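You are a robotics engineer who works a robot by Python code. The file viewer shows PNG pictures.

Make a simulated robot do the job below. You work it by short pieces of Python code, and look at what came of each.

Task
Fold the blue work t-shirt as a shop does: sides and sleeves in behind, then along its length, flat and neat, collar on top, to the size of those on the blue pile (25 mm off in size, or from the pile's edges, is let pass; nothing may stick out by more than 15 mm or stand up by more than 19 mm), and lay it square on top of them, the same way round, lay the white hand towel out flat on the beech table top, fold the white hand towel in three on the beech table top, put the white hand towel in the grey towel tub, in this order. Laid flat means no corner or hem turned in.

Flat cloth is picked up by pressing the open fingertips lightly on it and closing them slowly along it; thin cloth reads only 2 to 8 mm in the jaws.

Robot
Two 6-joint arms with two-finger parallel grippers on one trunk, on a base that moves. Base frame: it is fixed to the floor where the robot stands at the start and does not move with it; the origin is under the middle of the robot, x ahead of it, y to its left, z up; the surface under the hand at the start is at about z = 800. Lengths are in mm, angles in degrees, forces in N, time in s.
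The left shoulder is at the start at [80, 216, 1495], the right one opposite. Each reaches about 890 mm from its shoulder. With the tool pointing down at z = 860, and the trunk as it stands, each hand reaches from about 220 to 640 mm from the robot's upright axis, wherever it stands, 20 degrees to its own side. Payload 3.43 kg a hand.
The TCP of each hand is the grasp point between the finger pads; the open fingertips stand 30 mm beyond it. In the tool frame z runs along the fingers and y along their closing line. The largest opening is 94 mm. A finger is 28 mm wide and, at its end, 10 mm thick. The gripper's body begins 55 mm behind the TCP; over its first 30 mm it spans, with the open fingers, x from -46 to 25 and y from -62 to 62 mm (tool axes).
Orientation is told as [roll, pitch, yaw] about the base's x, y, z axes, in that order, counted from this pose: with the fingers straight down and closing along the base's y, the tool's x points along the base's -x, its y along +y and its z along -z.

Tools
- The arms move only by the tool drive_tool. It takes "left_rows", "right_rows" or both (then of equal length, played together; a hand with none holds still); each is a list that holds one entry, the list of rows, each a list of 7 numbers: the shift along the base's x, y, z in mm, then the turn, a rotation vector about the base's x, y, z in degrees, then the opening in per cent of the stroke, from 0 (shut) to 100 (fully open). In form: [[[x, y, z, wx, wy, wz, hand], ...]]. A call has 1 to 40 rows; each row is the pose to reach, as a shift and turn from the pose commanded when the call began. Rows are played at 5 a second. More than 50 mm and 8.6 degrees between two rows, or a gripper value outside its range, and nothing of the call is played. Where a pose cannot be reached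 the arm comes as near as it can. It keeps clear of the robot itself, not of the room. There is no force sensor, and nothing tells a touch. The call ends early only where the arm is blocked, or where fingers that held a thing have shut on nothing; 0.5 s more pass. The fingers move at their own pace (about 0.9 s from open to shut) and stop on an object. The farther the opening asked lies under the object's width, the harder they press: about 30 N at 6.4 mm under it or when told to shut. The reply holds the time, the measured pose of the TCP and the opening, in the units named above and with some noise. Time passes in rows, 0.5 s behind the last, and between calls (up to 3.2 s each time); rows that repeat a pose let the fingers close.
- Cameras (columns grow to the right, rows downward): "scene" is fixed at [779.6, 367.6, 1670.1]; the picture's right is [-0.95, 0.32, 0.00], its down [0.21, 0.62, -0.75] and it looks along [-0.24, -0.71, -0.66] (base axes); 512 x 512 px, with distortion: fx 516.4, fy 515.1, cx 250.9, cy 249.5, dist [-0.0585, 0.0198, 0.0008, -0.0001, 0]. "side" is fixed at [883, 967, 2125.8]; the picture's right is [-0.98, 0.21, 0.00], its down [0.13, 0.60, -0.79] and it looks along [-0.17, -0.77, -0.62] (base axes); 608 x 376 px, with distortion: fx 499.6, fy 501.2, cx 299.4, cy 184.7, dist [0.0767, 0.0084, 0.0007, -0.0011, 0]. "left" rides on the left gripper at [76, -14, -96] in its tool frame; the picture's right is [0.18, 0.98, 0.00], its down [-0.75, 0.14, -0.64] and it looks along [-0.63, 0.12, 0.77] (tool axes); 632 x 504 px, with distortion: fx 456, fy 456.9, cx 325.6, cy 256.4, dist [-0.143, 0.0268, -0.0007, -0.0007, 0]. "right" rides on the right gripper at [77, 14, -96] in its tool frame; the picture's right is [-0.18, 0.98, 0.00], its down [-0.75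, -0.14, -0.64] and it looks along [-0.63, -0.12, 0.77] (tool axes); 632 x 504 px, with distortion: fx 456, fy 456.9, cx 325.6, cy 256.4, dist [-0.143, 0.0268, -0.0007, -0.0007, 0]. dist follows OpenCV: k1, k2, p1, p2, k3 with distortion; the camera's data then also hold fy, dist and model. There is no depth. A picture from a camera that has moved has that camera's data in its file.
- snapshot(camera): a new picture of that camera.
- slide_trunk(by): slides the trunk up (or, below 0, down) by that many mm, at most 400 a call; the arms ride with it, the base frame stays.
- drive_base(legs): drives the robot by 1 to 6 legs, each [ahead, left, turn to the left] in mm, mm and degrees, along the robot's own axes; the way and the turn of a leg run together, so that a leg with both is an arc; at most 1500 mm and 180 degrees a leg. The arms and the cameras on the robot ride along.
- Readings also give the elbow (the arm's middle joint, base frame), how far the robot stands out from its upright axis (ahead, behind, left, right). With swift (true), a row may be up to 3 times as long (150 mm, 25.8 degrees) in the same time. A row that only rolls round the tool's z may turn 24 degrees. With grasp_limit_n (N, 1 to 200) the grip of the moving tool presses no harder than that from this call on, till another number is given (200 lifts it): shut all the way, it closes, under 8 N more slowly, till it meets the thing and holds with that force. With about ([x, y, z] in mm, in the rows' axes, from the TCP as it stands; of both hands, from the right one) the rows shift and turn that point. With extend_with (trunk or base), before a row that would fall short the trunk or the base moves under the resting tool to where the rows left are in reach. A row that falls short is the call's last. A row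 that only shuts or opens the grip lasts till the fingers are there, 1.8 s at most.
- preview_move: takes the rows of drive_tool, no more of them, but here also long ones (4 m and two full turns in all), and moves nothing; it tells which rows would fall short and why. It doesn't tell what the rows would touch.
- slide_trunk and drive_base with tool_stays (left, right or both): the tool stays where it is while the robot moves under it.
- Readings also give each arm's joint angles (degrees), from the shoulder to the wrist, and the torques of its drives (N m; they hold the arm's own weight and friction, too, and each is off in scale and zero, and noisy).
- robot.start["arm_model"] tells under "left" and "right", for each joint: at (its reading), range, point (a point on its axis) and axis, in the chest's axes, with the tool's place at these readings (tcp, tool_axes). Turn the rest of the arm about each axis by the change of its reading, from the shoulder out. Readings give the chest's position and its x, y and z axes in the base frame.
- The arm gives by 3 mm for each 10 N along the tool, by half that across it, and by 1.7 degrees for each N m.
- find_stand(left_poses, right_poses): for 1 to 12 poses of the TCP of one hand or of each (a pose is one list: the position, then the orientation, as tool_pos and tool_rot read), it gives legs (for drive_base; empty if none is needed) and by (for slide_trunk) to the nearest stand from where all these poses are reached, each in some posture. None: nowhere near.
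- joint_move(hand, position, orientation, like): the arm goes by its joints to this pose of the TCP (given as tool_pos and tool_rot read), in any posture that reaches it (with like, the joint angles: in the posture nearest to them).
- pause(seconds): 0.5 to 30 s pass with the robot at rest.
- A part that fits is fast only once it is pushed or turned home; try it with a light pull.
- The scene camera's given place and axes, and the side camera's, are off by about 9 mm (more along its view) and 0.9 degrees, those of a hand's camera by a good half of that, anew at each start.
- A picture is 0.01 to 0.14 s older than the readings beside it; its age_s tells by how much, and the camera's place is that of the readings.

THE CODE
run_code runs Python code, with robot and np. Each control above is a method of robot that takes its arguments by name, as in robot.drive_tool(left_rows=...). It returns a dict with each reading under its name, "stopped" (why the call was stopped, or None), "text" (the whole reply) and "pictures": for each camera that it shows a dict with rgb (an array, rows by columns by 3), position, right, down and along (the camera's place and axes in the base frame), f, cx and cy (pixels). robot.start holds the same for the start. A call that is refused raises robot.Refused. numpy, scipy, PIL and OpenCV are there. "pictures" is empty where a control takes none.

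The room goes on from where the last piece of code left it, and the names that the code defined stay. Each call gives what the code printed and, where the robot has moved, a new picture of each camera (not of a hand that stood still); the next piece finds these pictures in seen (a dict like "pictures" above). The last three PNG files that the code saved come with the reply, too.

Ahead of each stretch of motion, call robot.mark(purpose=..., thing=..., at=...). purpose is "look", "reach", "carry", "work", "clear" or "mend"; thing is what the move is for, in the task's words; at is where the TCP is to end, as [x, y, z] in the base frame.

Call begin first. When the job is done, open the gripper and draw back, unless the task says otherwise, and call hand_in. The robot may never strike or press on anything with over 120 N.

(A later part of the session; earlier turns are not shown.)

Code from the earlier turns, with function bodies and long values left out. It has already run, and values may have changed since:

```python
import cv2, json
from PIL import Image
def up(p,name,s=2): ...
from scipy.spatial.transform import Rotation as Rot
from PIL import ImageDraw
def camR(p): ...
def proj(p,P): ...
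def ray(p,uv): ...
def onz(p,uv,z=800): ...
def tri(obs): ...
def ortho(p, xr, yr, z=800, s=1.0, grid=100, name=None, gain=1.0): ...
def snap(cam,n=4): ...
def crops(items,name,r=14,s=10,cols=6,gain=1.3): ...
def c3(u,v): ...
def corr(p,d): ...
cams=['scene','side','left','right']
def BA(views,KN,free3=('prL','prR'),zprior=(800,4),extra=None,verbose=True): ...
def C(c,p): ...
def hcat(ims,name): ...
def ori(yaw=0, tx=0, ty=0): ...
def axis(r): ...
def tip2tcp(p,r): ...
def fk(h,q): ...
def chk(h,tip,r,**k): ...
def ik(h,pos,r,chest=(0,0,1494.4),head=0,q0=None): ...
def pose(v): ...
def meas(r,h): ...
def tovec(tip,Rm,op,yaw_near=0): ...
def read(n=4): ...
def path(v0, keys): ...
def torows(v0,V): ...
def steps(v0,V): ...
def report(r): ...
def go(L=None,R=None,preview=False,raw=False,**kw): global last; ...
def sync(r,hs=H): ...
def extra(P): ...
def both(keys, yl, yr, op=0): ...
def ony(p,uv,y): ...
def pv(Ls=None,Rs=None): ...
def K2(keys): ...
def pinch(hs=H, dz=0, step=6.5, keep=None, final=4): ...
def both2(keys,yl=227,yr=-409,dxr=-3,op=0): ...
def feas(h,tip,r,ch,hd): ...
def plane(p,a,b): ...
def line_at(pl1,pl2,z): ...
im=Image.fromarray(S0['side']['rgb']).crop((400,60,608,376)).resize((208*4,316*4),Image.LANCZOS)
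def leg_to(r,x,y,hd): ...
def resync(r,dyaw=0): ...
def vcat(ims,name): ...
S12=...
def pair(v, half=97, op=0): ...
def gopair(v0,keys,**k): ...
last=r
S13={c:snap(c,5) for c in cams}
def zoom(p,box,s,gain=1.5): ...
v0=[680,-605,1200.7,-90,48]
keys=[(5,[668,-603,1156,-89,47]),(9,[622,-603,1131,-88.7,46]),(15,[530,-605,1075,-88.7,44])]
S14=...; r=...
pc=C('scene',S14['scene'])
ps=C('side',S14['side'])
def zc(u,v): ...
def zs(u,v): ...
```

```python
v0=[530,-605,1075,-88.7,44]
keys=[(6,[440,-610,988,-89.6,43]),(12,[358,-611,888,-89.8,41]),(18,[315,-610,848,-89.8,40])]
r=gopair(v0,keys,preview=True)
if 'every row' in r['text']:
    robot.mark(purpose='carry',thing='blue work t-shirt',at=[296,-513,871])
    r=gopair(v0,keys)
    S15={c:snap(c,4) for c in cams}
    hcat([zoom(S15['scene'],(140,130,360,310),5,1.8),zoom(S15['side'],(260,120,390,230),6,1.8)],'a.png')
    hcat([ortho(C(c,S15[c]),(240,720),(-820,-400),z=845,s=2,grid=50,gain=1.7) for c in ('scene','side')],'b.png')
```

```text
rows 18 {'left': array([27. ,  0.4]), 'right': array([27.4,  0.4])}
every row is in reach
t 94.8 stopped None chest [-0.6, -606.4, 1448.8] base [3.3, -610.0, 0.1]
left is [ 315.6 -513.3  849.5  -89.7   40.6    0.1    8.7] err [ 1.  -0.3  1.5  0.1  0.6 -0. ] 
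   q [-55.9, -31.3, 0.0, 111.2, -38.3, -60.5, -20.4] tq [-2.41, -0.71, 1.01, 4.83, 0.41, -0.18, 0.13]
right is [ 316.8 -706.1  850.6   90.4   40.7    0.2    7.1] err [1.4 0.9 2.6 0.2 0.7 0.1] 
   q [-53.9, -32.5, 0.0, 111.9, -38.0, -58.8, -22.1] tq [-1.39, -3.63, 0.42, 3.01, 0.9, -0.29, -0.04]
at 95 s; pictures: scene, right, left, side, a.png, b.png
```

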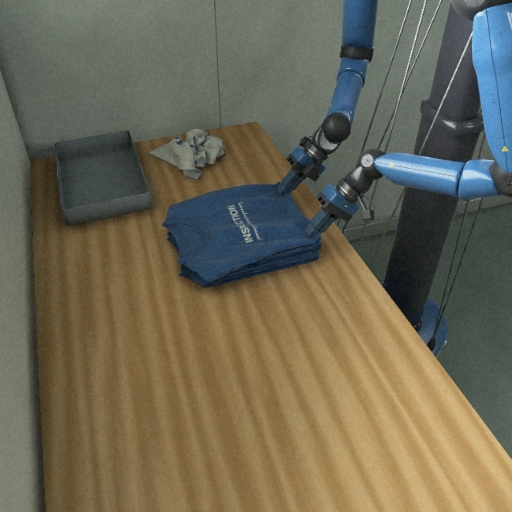

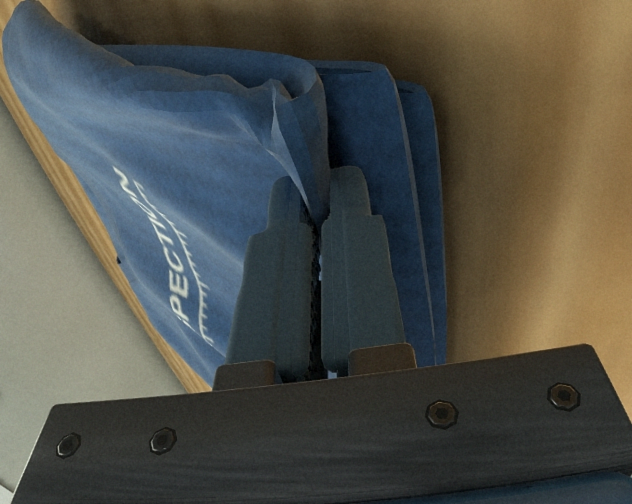

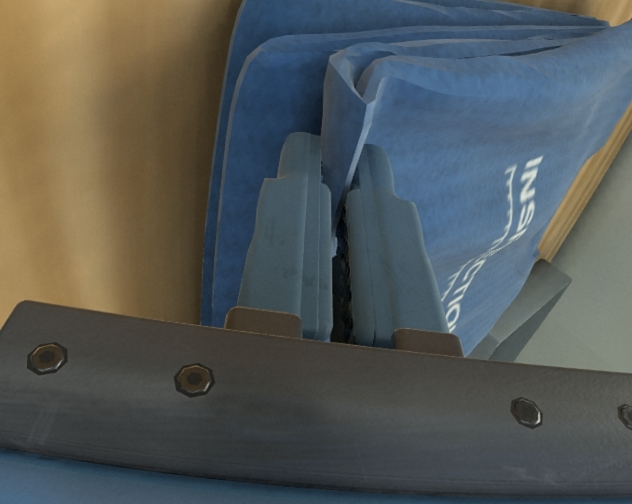

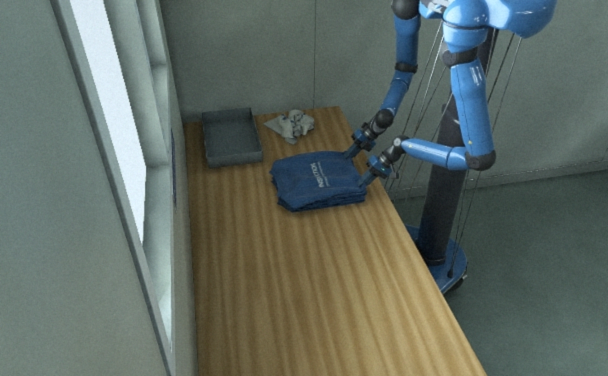

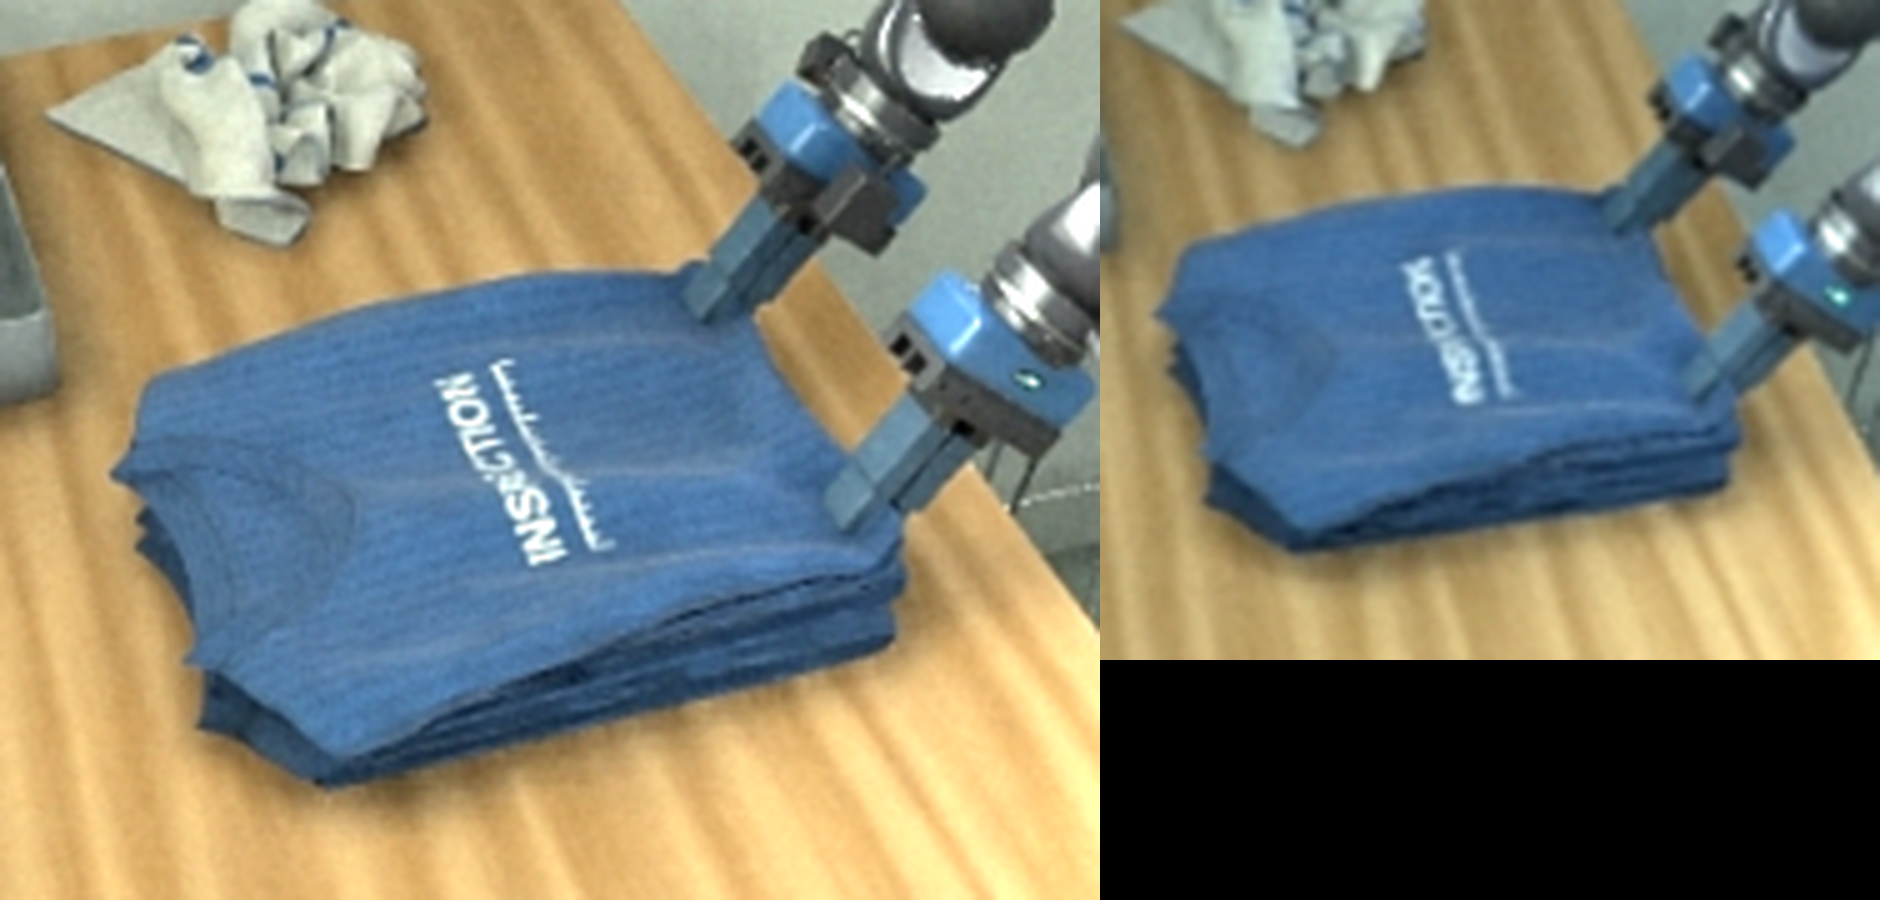

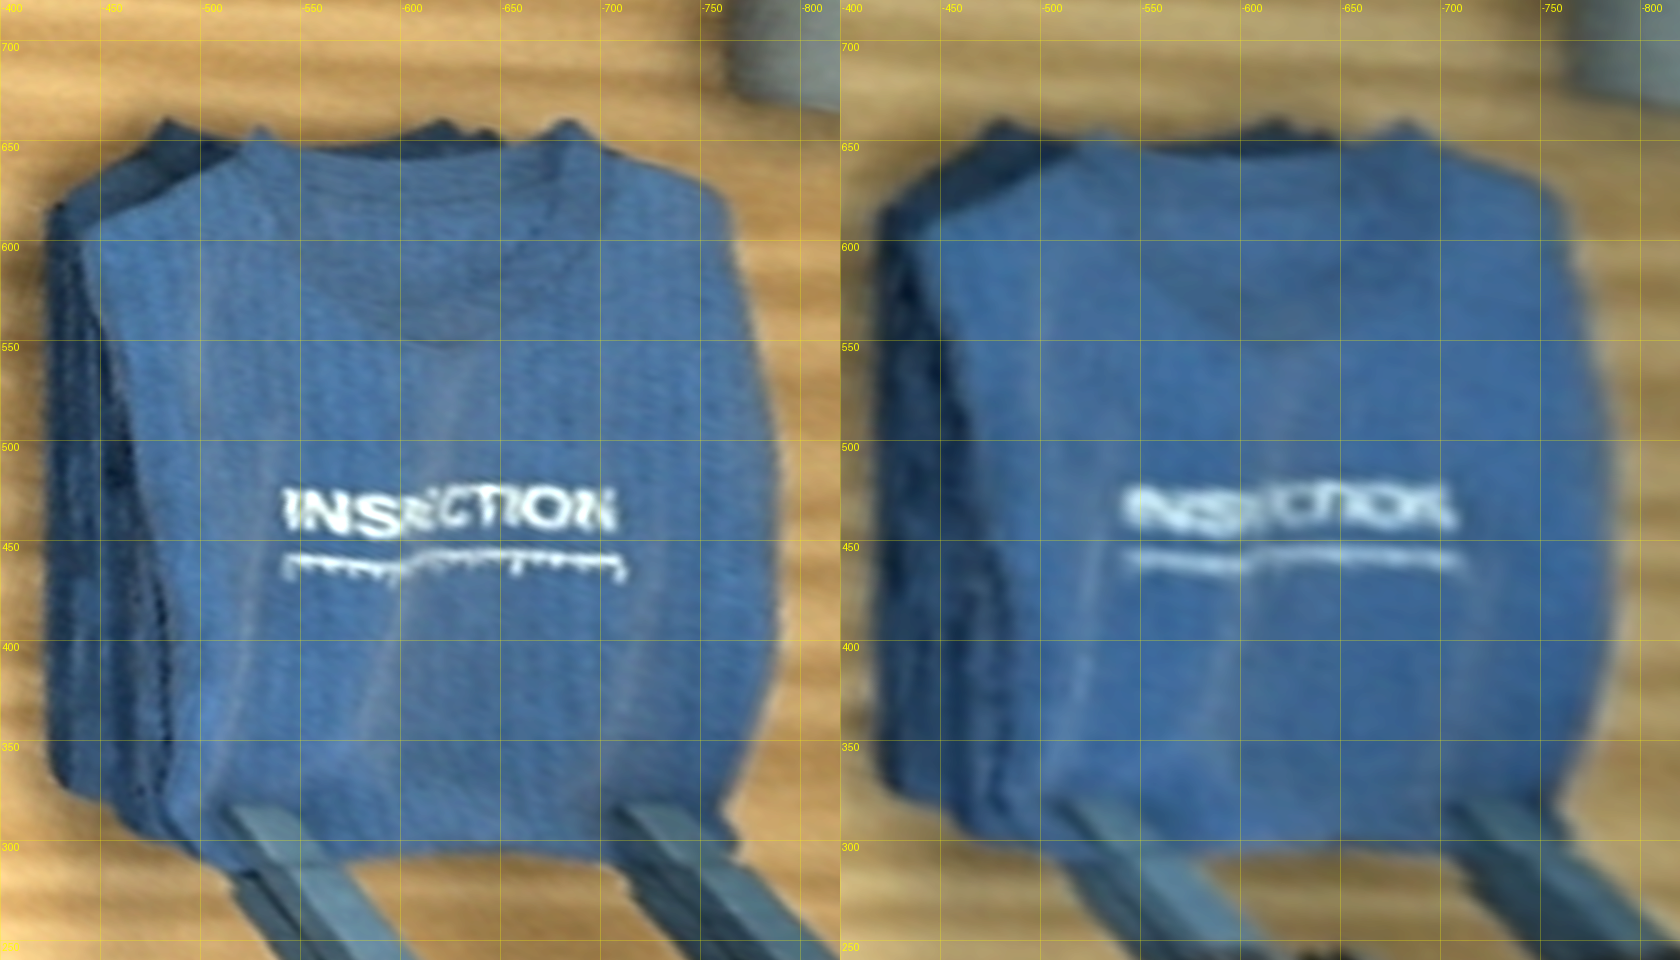

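```python
v0=[315,-610,848,-89.8,40,0,0]
keys=[(1,[316,-610,851,-89.8,40,0,16]),(3,[322,-610,858,-89.8,40,0,30]),(7,[283,-610,874,-89.8,36,0,32]),(11,[275,-610,935,-89.8,25,0,40])]
r=gopair(v0,keys,preview=True)
if 'every row' in r['text']:
    robot.mark(purpose='clear',thing='blue work t-shirt',at=[262,-513,962])
    r=gopair(v0,keys)
    S16={c:snap(c,4) for c in cams}
    hcat([zoom(S16['scene'],(140,130,360,310),5,1.8),zoom(S16['side'],(260,120,390,230),6,1.8)],'a.png')
    hcat([ortho(C(c,S16[c]),(240,720),(-820,-400),z=850,s=2,grid=50,gain=1.7) for c in ('scene','side')],'b.png')
```

```text
rows 11 {'left': array([21.6,  3.7]), 'right': array([21.6,  3.7])}
every row is in reach
t 98.1 stopped None chest [-1.1, -606.4, 1448.7] base [3.2, -610.0, 0.1]
left is [ 274.7 -511.8  934.5  -89.9   25.1    0.1   40.1] err [ 0.1  1.2 -0.5 -0.1  0.1  0.1] 
   q [-51.7, -32.4, 0.0, 133.4, -19.6, -85.2, -39.4] tq [-1.85, 1.06, 1.05, 7.26, -0.39, 0.25, 0.12]
right is [ 275.9 -706.2  934.9   90.3   25.1   -0.1   39.8] err [ 0.6  0.8 -0.1  0.1  0.1 -0.1] 
   q [-50.0, -33.3, 0.0, 134.0, -19.1, -84.2, -41.0] tq [-1.07, -1.55, 0.29, 6.11, -0.62, 0.33, -0.05]
at 98 s; pictures: scene, right, left, side, a.png, b.png
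```

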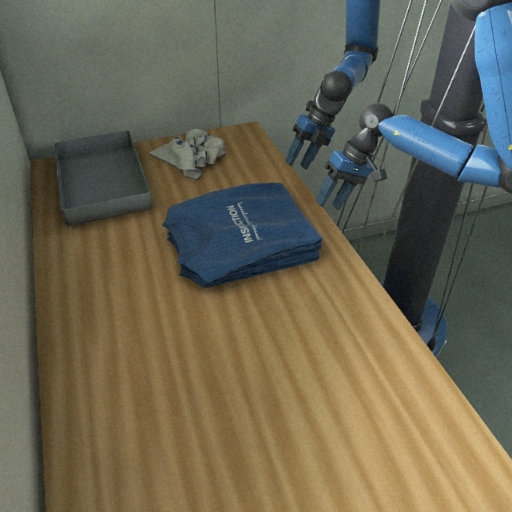

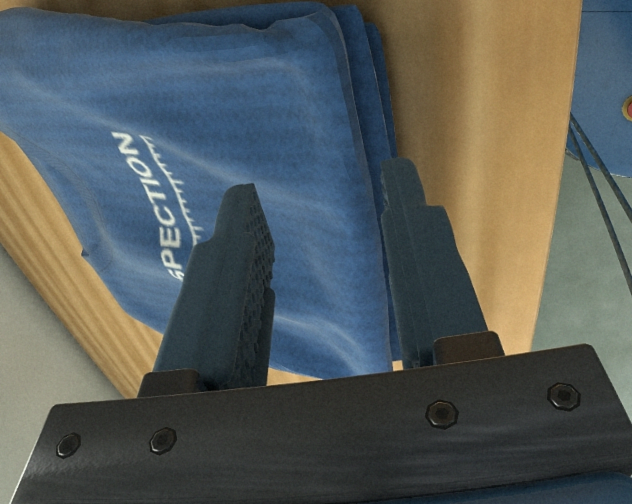

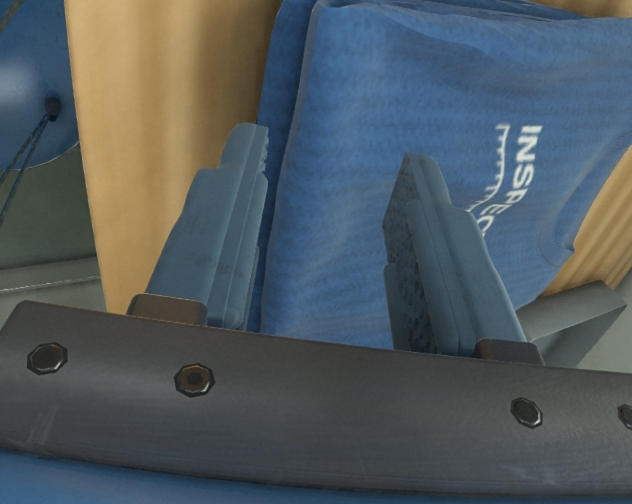

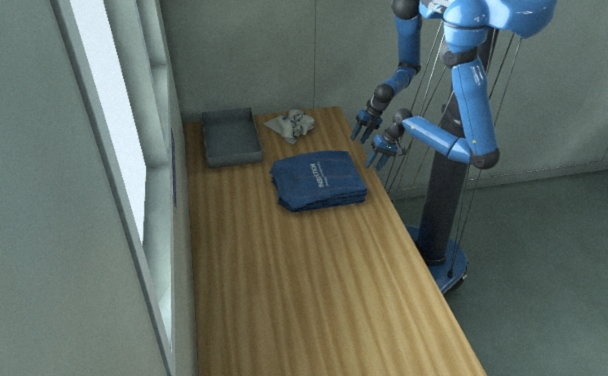

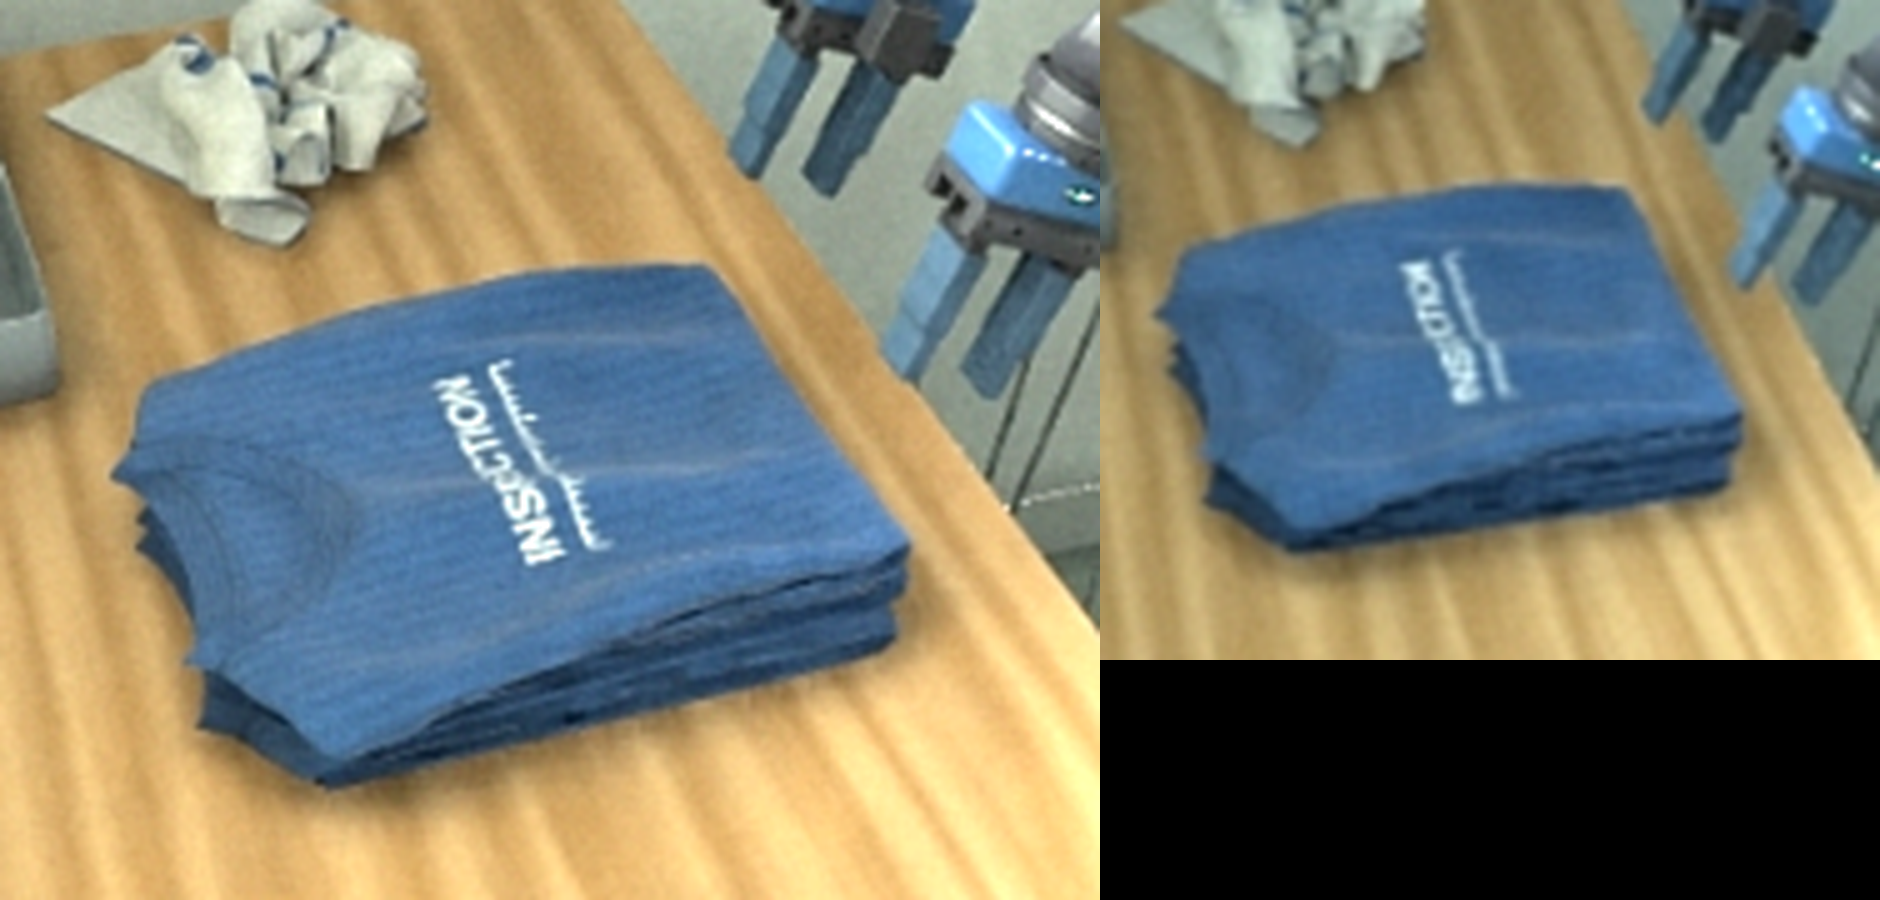

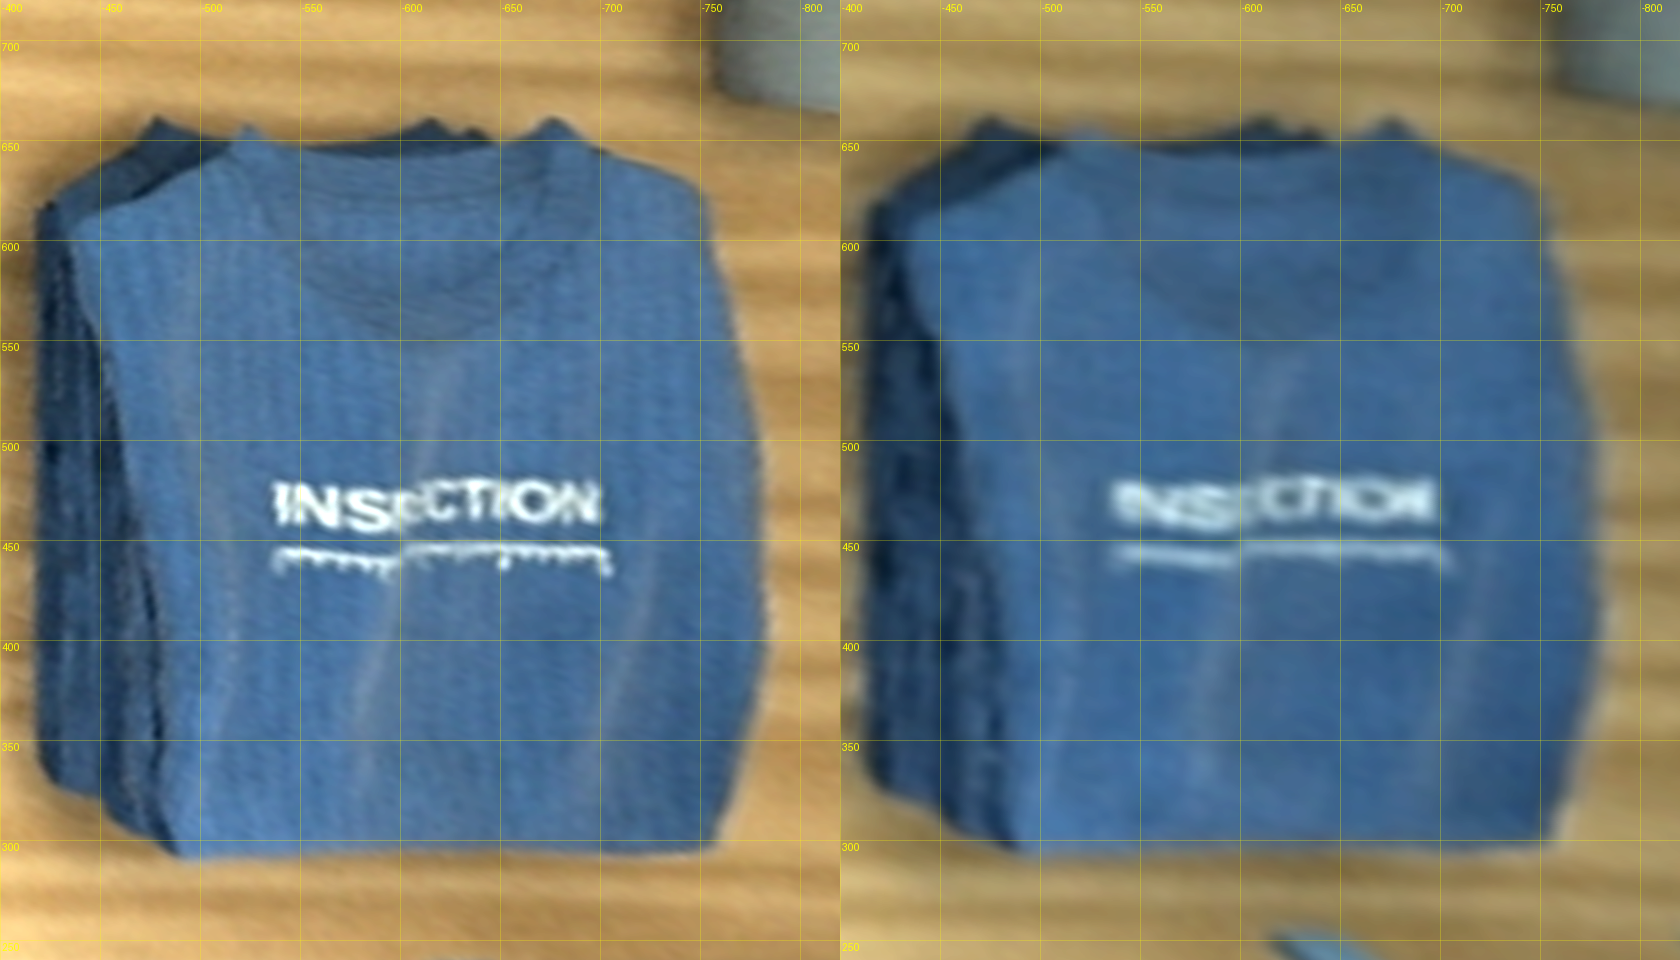

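```python
from scipy import ndimage as ndi
S16={c:snap(c,12) for c in cams}
def warp(p,xs,ys,z,img):
    X,Y=np.meshgrid(xs,ys,indexing='ij'); Z=z if np.ndim(z) else np.full_like(X,z)
    uv=proj(p,np.stack([X,Y,Z],-1)).astype(np.float32)
    return cv2.remap(img,uv[...,0],uv[...,1],cv2.INTER_LINEAR,borderValue=np.nan)
def gray(p): return np.log(p['rgb'].astype(np.float32).mean(2)+5)
def sweep(pa,pb,xr,yr,zs,s1=1.2,s2=5,win=9,res=1.0):
    xs=np.arange(xr[1],xr[0],-res); ys=np.arange(yr[1],yr[0],-res); ga,gb=gray(pa),gray(pb); out=[]
    for z in zs:
        a=warp(pa,xs,ys,z,ga); b=warp(pb,xs,ys,z,gb); m=np.isnan(a)|np.isnan(b)
        a=np.nan_to_num(a,nan=4);b=np.nan_to_num(b,nan=4)
        G=lambda x,s:cv2.GaussianBlur(x,(0,0),s/res)
        a=G(a,s1)-G(a,s2); b=G(b,s1)-G(b,s2)
        a=np.tanh(a/.02);b=np.tanh(b/.02)
        n=G(a*b,win)/np.sqrt(G(a*a,win)*G(b*b,win)+1e-9); n[m]=0; out.append(n)
    return xs,ys,np.array(out)
import matplotlib; matplotlib.use('Agg'); import matplotlib.pyplot as plt
zs_=np.arange(830,895,1.0)
fig,ax=plt.subplots(1,3,figsize=(20,8))
for a_,(c1,c2) in zip(ax,[('left','right'),('right','scene'),('left','scene')]):
    xs,ys,N=sweep(C(c1,S16[c1]),C(c2,S16[c2]),(270,680),(-790,-430),zs_,s1=1.2 if c2=='right' else 1.8,s2=5 if c2=='right' else 6,win=8)
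    Z=zs_[N.argmax(0)]; Z[N.max(0)<.45]=np.nan
    im=a_.imshow(Z,extent=(ys[0],ys[-1],xs[-1],xs[0]),cmap='turbo',vmin=835,vmax=885); a_.set_title(c1+c2)
plt.colorbar(im); plt.tight_layout(); plt.savefig('a.png'); plt.close()
up(S16['right'],'b.png',2); up(S16['left'],'c.png',2)
```

```text
Traceback (most recent call last):
  File "code40", line 19, in <module>
    import matplotlib; matplotlib.use('Agg'); import matplotlib.pyplot as plt
    ^^^^^^^^^^^^^^^^^
ModuleNotFoundError: No module named 'matplotlib'
at 98 s; pictures: none, as the robot has not moved
```

```python
def heat(Z,xs,ys,lo,hi,s=1.6,txt=30):
    v=np.nan_to_num((Z-lo)/(hi-lo),nan=0).clip(0,1); im=cv2.applyColorMap((v*255).astype(np.uint8),cv2.COLORMAP_TURBO)[...,::-1].copy(); im[np.isnan(Z)]=0
    I=Image.fromarray(im).resize((int(len(ys)*s),int(len(xs)*s)),Image.NEAREST); d=ImageDraw.Draw(I)
    for i in range(txt//2,len(xs),txt):
        d.text((0,i*s),'%d'%xs[i],fill='white')
        for j in range(txt//2,len(ys),txt):
            if not np.isnan(Z[i,j]): d.text((j*s-8,i*s-5),'%d'%(Z[i,j]-800),fill='black')
    for j in range(txt//2,len(ys),txt): d.text((j*s-12,0),'%d'%ys[j],fill='white')
    return I
zs_=np.arange(830,895,1.0); ims=[]
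for c1,c2 in [('left','right'),('right','scene'),('left','scene')]:
    xs,ys,N=sweep(C(c1,S16[c1]),C(c2,S16[c2]),(270,680),(-790,-430),zs_,s1=1.2 if c2=='right' else 1.8,s2=5 if c2=='right' else 6,win=8)
    Z=zs_[N.argmax(0)]; Z[N.max(0)<.45]=np.nan; ims.append(heat(Z,xs,ys,830,890))
hcat(ims,'a.png')
up(S16['right'],'b.png',2); up(S16['left'],'c.png',2)
```

```text
at 98 s; pictures: a.png, b.png, c.png
```

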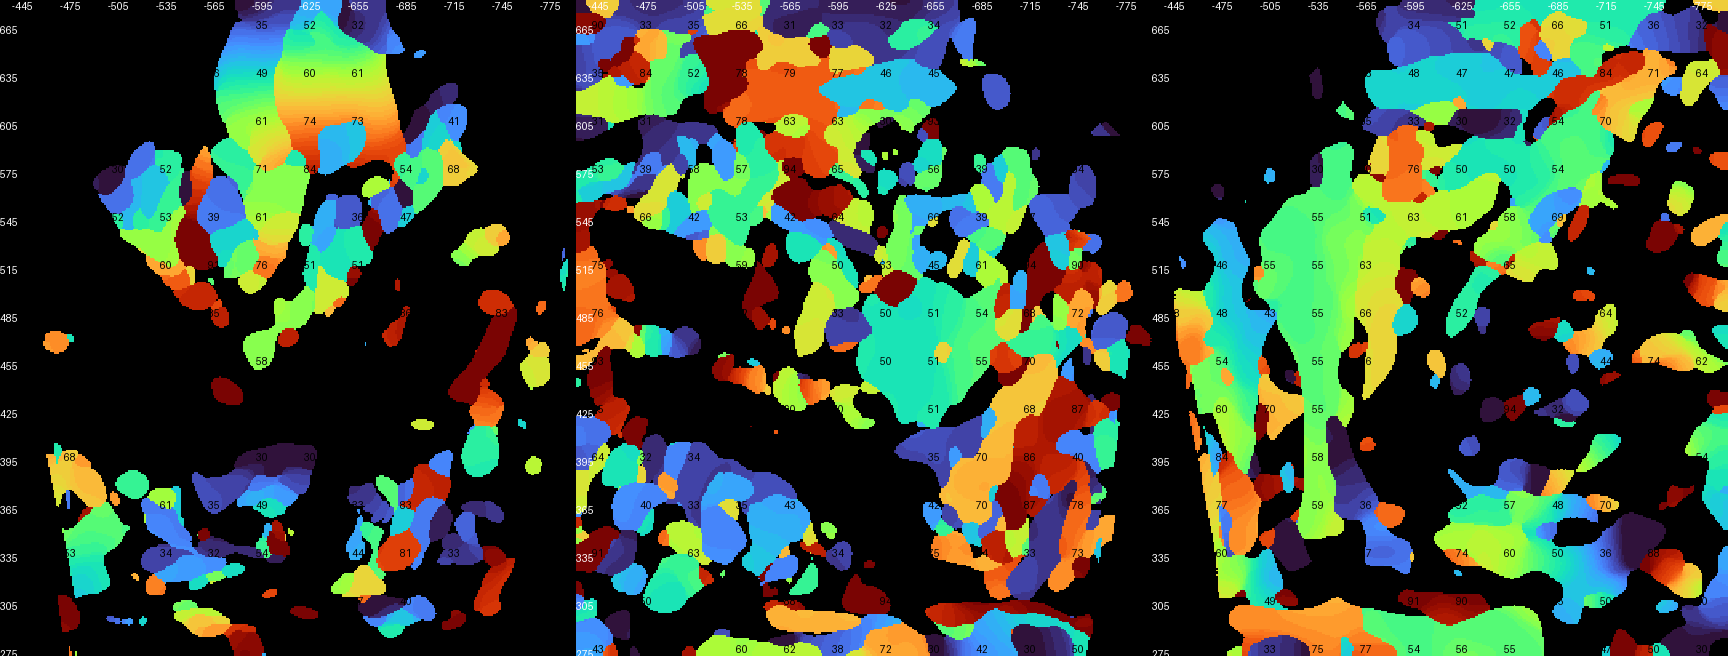

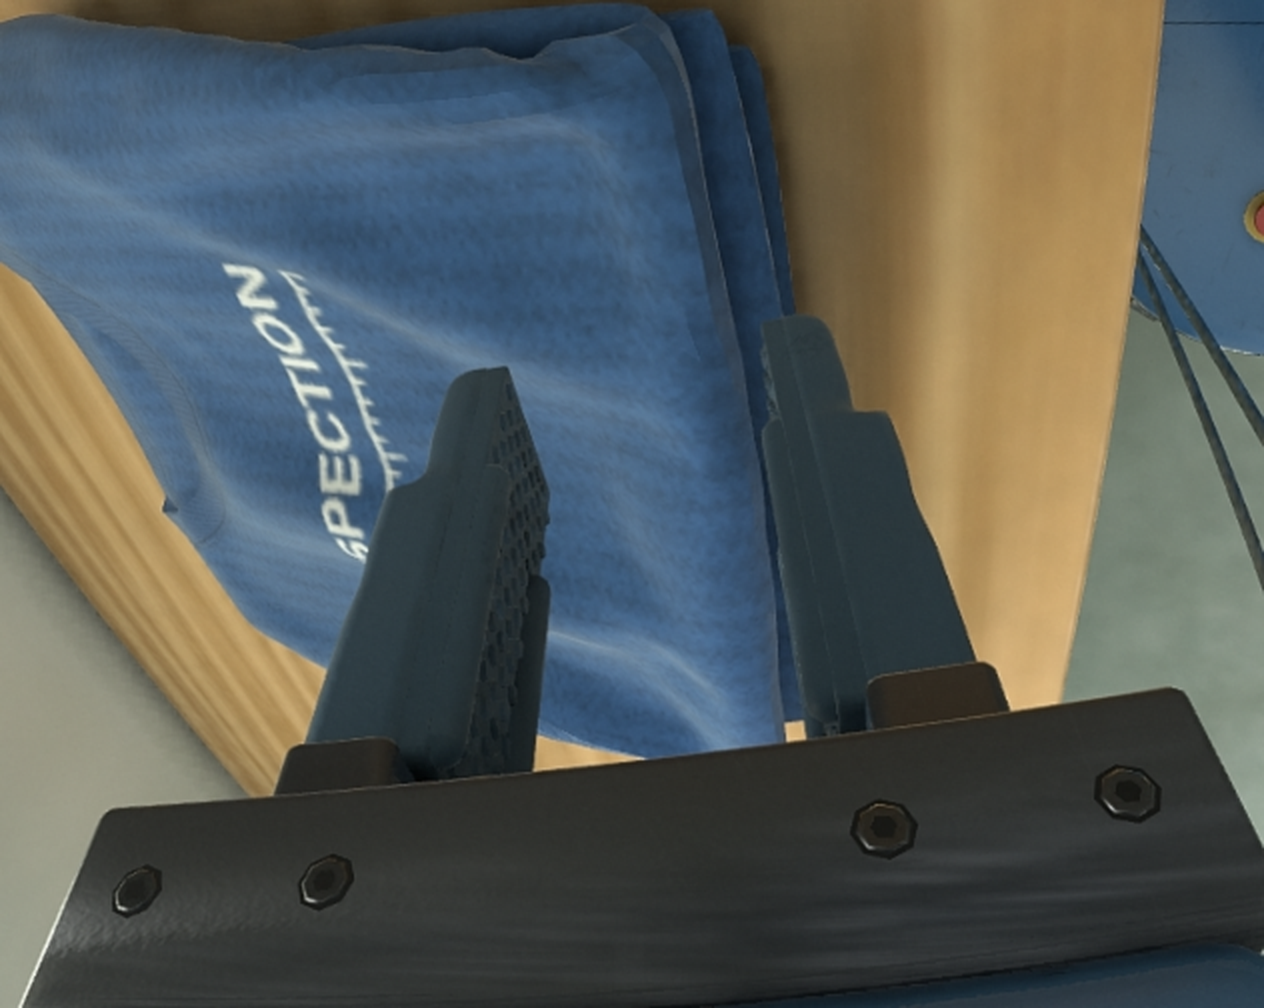

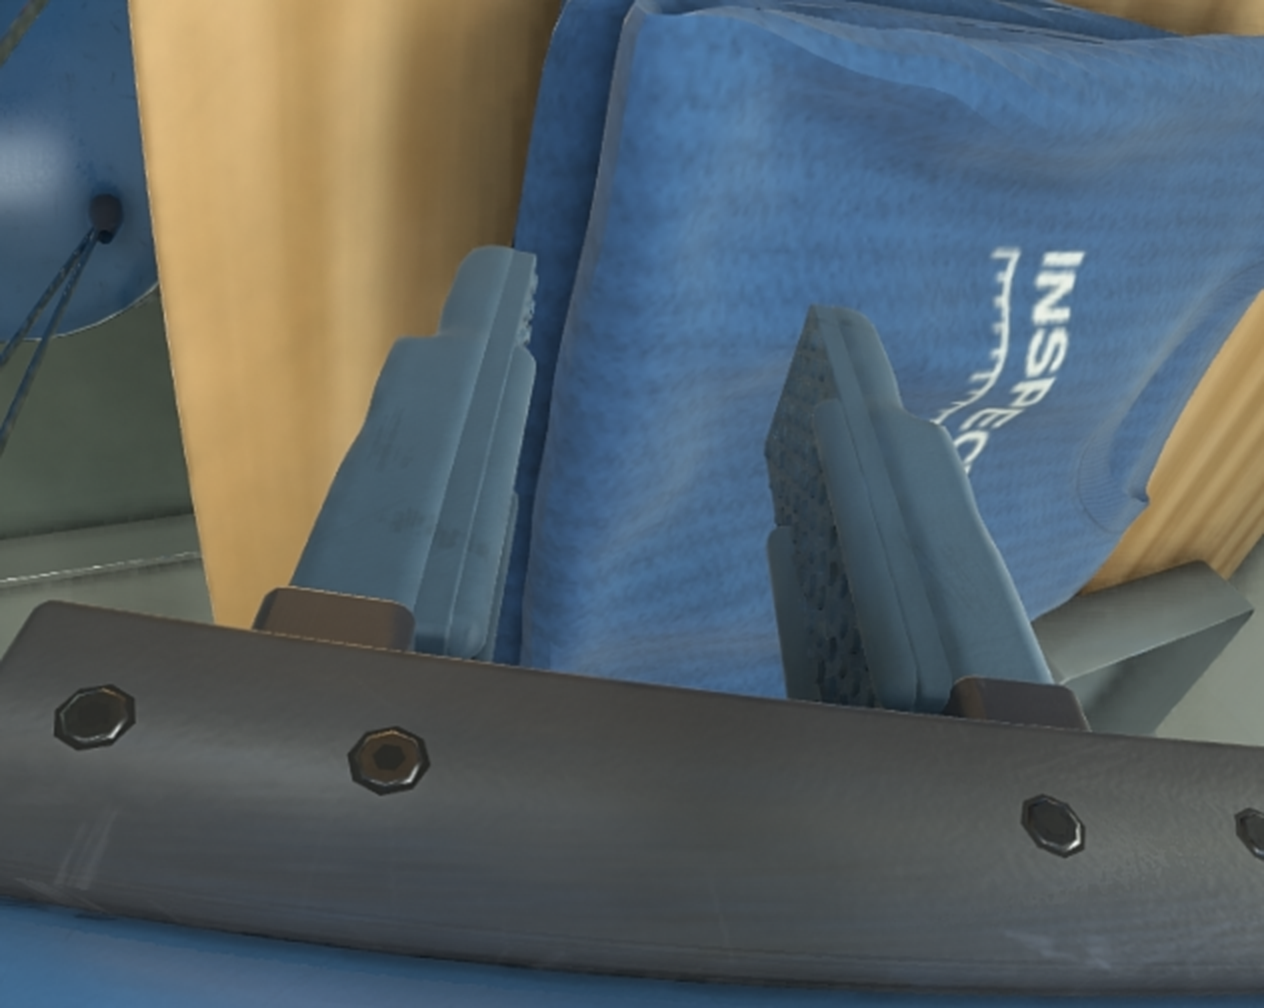

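```python
print(C('right',S16['right'])['position'],C('left',S16['left'])['position'])
vcat([Image.fromarray(np.hstack([np.array(ortho(C(c,S16[c]),(260,680),(-800,-420),z=z,s=1.6,grid=50,gain=g)) for c,g in (('left',1.2),('scene',1.7),('right',1.4))])) for z in (855,870)],'a.png')
```

```text
[ 206.1 -788.9 1044.5] [ 209.3 -440.  1040.9]
at 98 s; pictures: a.png
```

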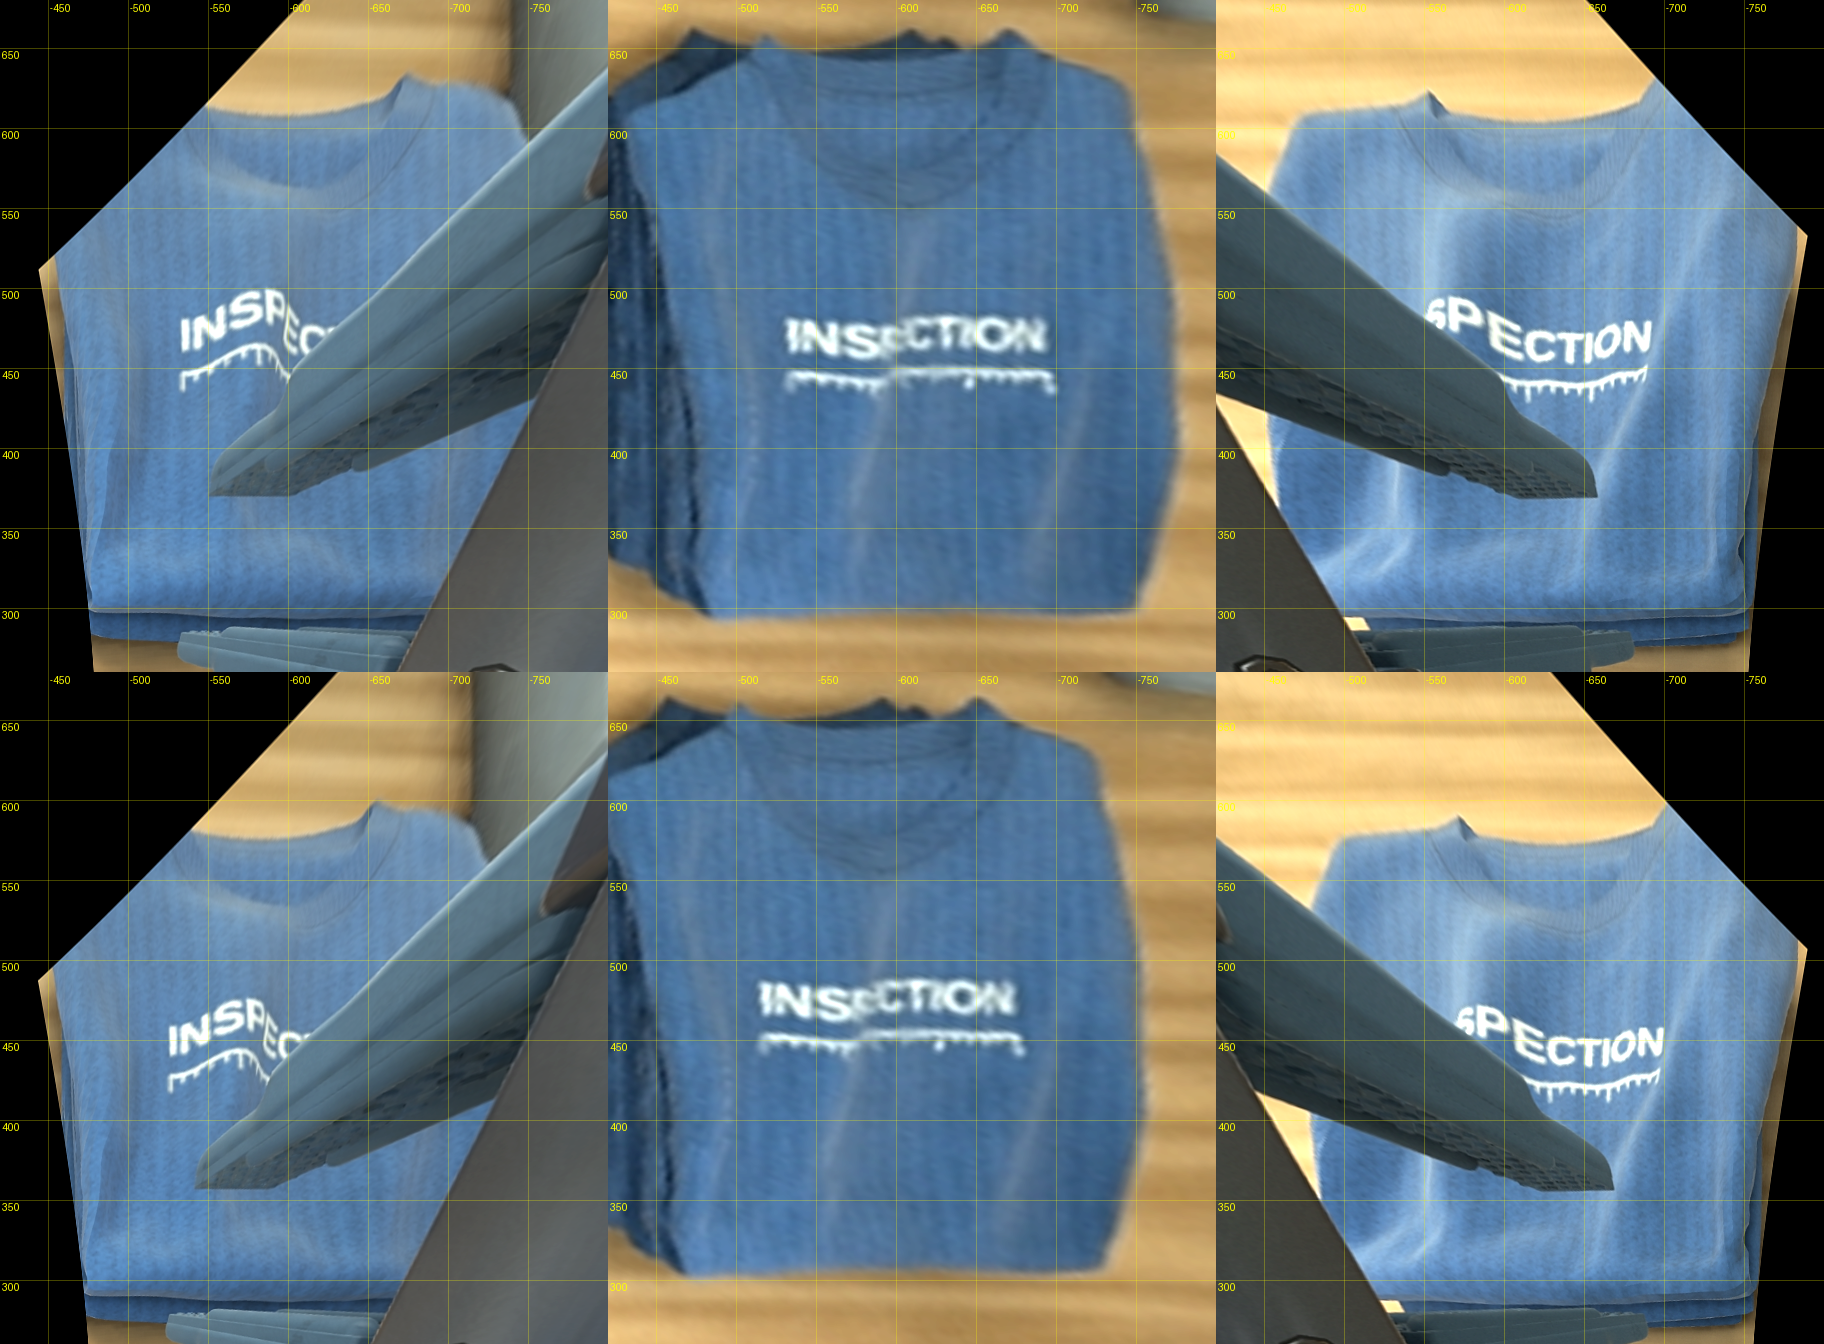

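```python
def hv(h,tip,tilt,toe,op,psi=0):
    # closing axis in the x-z plane; toe>0: fingers point towards the middle
    sg=1 if h=='left' else -1
    Rm=Rot.from_euler('z',psi,degrees=True)*Rot.from_euler('y',-tilt,degrees=True)*Rot.from_euler('x',-sg*toe,degrees=True)*Rot.from_euler('z',-90*sg,degrees=True)
    return tovec(np.array(tip,float),Rm,op,-90*sg+psi)
print(axis(ori(*hv('left',(0,0,0),60,15,0)[3:6])),axis(ori(*hv('right',(0,0,0),60,15,0)[3:6])))
for bx in (-120,-170):
  for tip,t in [((345,75,850),10),((284,48,850),60),((240,48,850),60),((500,48,1050),50),((670,48,1190),48),((313,48,850),42)]:
    v=hv('left',(tip[0],-615+tip[1],tip[2]),t,15 if tip[1]<60 else 0,0); chk('left',v[:3],ori(*v[3:6]),chest=(bx,-612,1448))
p12=C('side',S12['side']); print('hanging shoulders',ony(p12,[(328.3,327),(433.5,307)],130))
```

```text
[ 0.8 -0.3 -0.5] [ 0.8  0.3 -0.5]
left [ 345. -540.  850.] err 0.0 [-23.   3.   0.  93.  -4. -86. -67.] elbow [   9. -417. 1088.]
left [ 284. -567.  850.] err 0.0 [-41. -25.   0.  95. -62. -23. -10.] elbow [-130. -319. 1104.]
left [ 240. -567.  850.] err 0.0 [-53. -29.   0.  98. -70. -33.   4.] elbow [-128. -282. 1114.]
left [ 500. -567. 1050.] err 0.0 [-17.   7.   0. 109.   2. -64. -80.] elbow [  36. -419. 1093.]
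left [ 670. -567. 1190.] err 0.0 [-11.  41.   0.  82.   7. -74. -84.] elbow [ 221. -449. 1200.]
left [ 313. -567.  850.] err 0.0 [-29. -19.   0. 102.  -7. -39. -63.] elbow [-112. -357. 1093.]
left [ 345. -540.  850.] err 0.0 [-20.  10.   0.  83.  -3. -84. -70.] elbow [   4. -431. 1098.]
left [ 284. -567.  850.] err 0.0 [-32. -19.   0.  92. -47. -18. -29.] elbow [-161. -353. 1093.]
left [ 240. -567.  850.] err 0.0 [-39. -24.   0.  95. -60. -22. -12.] elbow [-179. -323. 1102.]
left [ 500. -567. 1050.] err 0.0 [-15.  14.   0.  99.   4. -62. -82.] elbow [  30. -428. 1106.]
left [ 670. -567. 1190.] err 0.0 [-11.  49.   0.  66.   8. -66. -86.] elbow [ 203. -451. 1240.]
left [ 313. -567.  850.] err 0.0 [-24. -12.   0.  96.  -2. -40. -71.] elbow [-125. -381. 1086.]
hanging shoulders [[616.1 130.  881.6]
 [290.8 130.  886. ]]
at 98 s; pictures: none, as the robot has not moved
```

```python
robot.mark(purpose='mend',thing='blue work t-shirt',at=[345,-540,878])
lg=leg_to(last,-137,-616,0.1); r=robot.drive_base(legs=[lg]); r=robot.pause(seconds=0.5); resync(r); last=r; print(r['chest position'])
Lk=[(7,[315,-536,905,-90,4,0,24]),(10,[345,-540,862,-90,0,0,20]),(13,[345,-540,846,-90,0,0,20])]
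Rk=[(7,[315,-692,905,90,4,0,24]),(10,[345,-690,862,90,0,0,20]),(13,[345,-690,846,90,0,0,20])]
r=go(Lk,Rk,preview=True)
if 'every row' in r['text']: r=go(Lk,Rk)
```

```text
{'left': array([ 134. , -518.1,  934.7,  -89.9,   25.1,    0.1,   40. ]), 'right': array([ 134.9, -712.2,  935.1,   90.3,   25.2,   -0.1,   40. ])}
[-142.2, -612.4, 1448.7]
rows 13 {'left': array([37.6,  4.1]), 'right': array([37.5,  4.1])}
every row is in reach
t 103.3 stopped None chest [-143.2, -612.3, 1449.0] base [-147.3, -613.6, 0.3]
left is [ 345.9 -540.1  848.5  -90.2    0.2    0.1   18.5] err [ 0.9 -0.1  2.5 -0.2  0.2  0.1] 
   q [-19.6, 12.4, 0.0, 80.6, -0.1, -92.9, -70.8] tq [-2.45, 13.58, 1.11, 5.02, 0.16, 0.03, 0.14]
right is [ 345.  -689.4  848.4   90.2    0.2    0.1   19.7] err [0.  0.6 2.4 0.2 0.2 0.1] 
   q [-18.5, 11.7, 0.0, 81.6, 0.1, -93.1, -71.5] tq [-0.84, 12.85, 0.28, 3.83, 0.1, 0.02, -0.08]
at 103 s; pictures: scene, right, left, side
```

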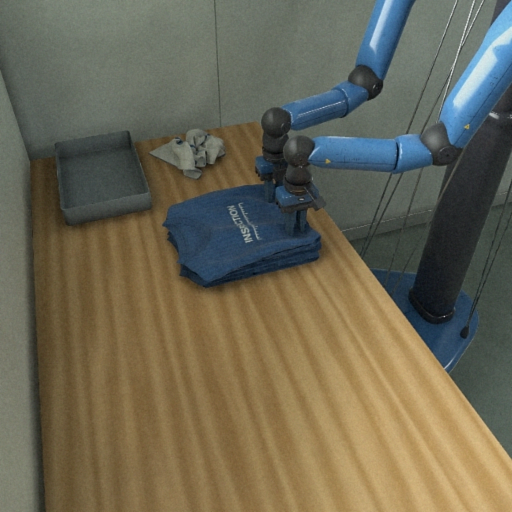

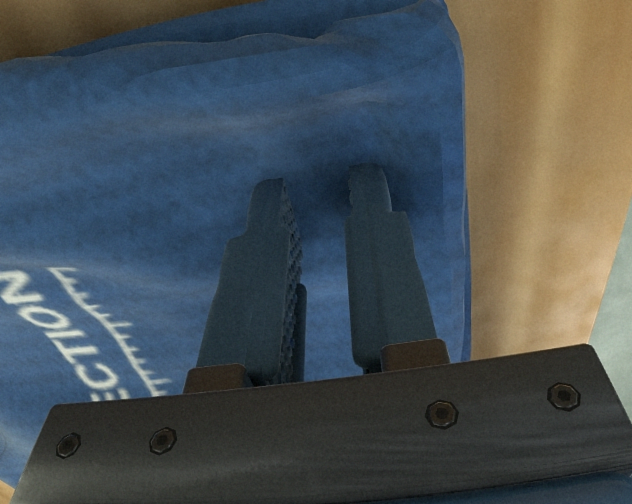

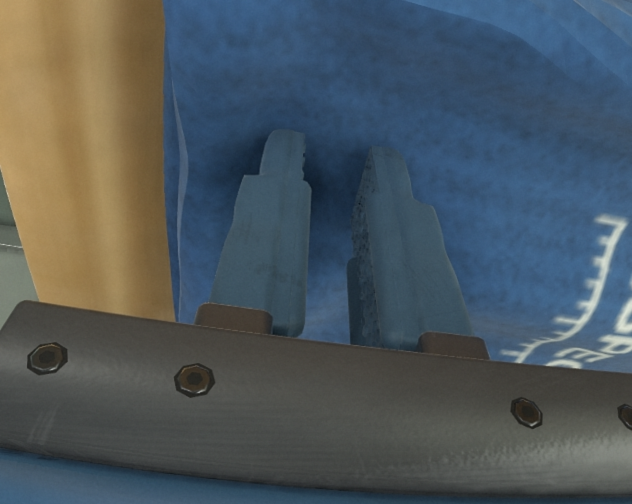

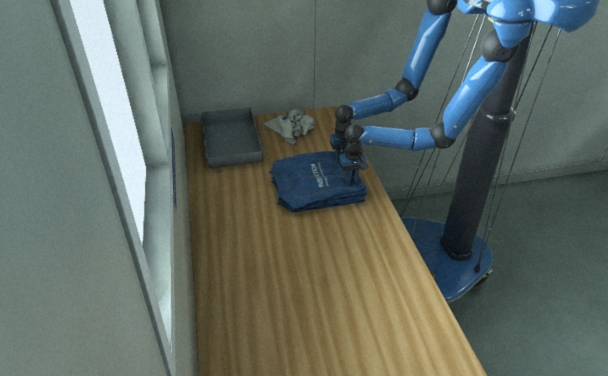

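```python
S17={c:snap(c,4) for c in cams}
robot.mark(purpose='mend',thing='blue work t-shirt',at=[327,-540,878])
r=go([(4,[327,-540,846.5,-90,0,0,20])],[(4,[327,-690,846.5,90,0,0,20])])
S18={c:snap(c,4) for c in cams}
vcat([Image.fromarray(np.hstack([np.array(ortho(C(c,S[c]),(240,680),(-800,-420),z=848,s=1.6,grid=50,gain=g)) for c,g in (('left',1.2),('scene',1.7),('right',1.4))])) for S in (S17,S18)],'a.png')
```

```text
t 104.7 stopped None chest [-141.7, -612.4, 1448.8] base [-147.4, -613.6, 0.3]
left is [ 329.1 -540.6  848.7  -90.1    0.6    0.1   18.2] err [ 2.1 -0.6  2.2 -0.1  0.6  0.1] 
   q [-20.6, 9.4, 0.0, 84.9, -0.3, -93.7, -69.8] tq [-1.99, 11.29, 1.05, 4.73, 0.21, -0.51, 0.1]
right is [ 330.  -689.9  848.8   90.2    0.5    0.1   19.7] err [3.  0.1 2.3 0.2 0.5 0.1] 
   q [-19.2, 9.0, 0.0, 85.4, 0.0, -93.9, -70.8] tq [-1.14, 11.15, 0.28, 3.51, 0.35, -0.62, -0.09]
at 105 s; pictures: scene, right, left, side, a.png
```

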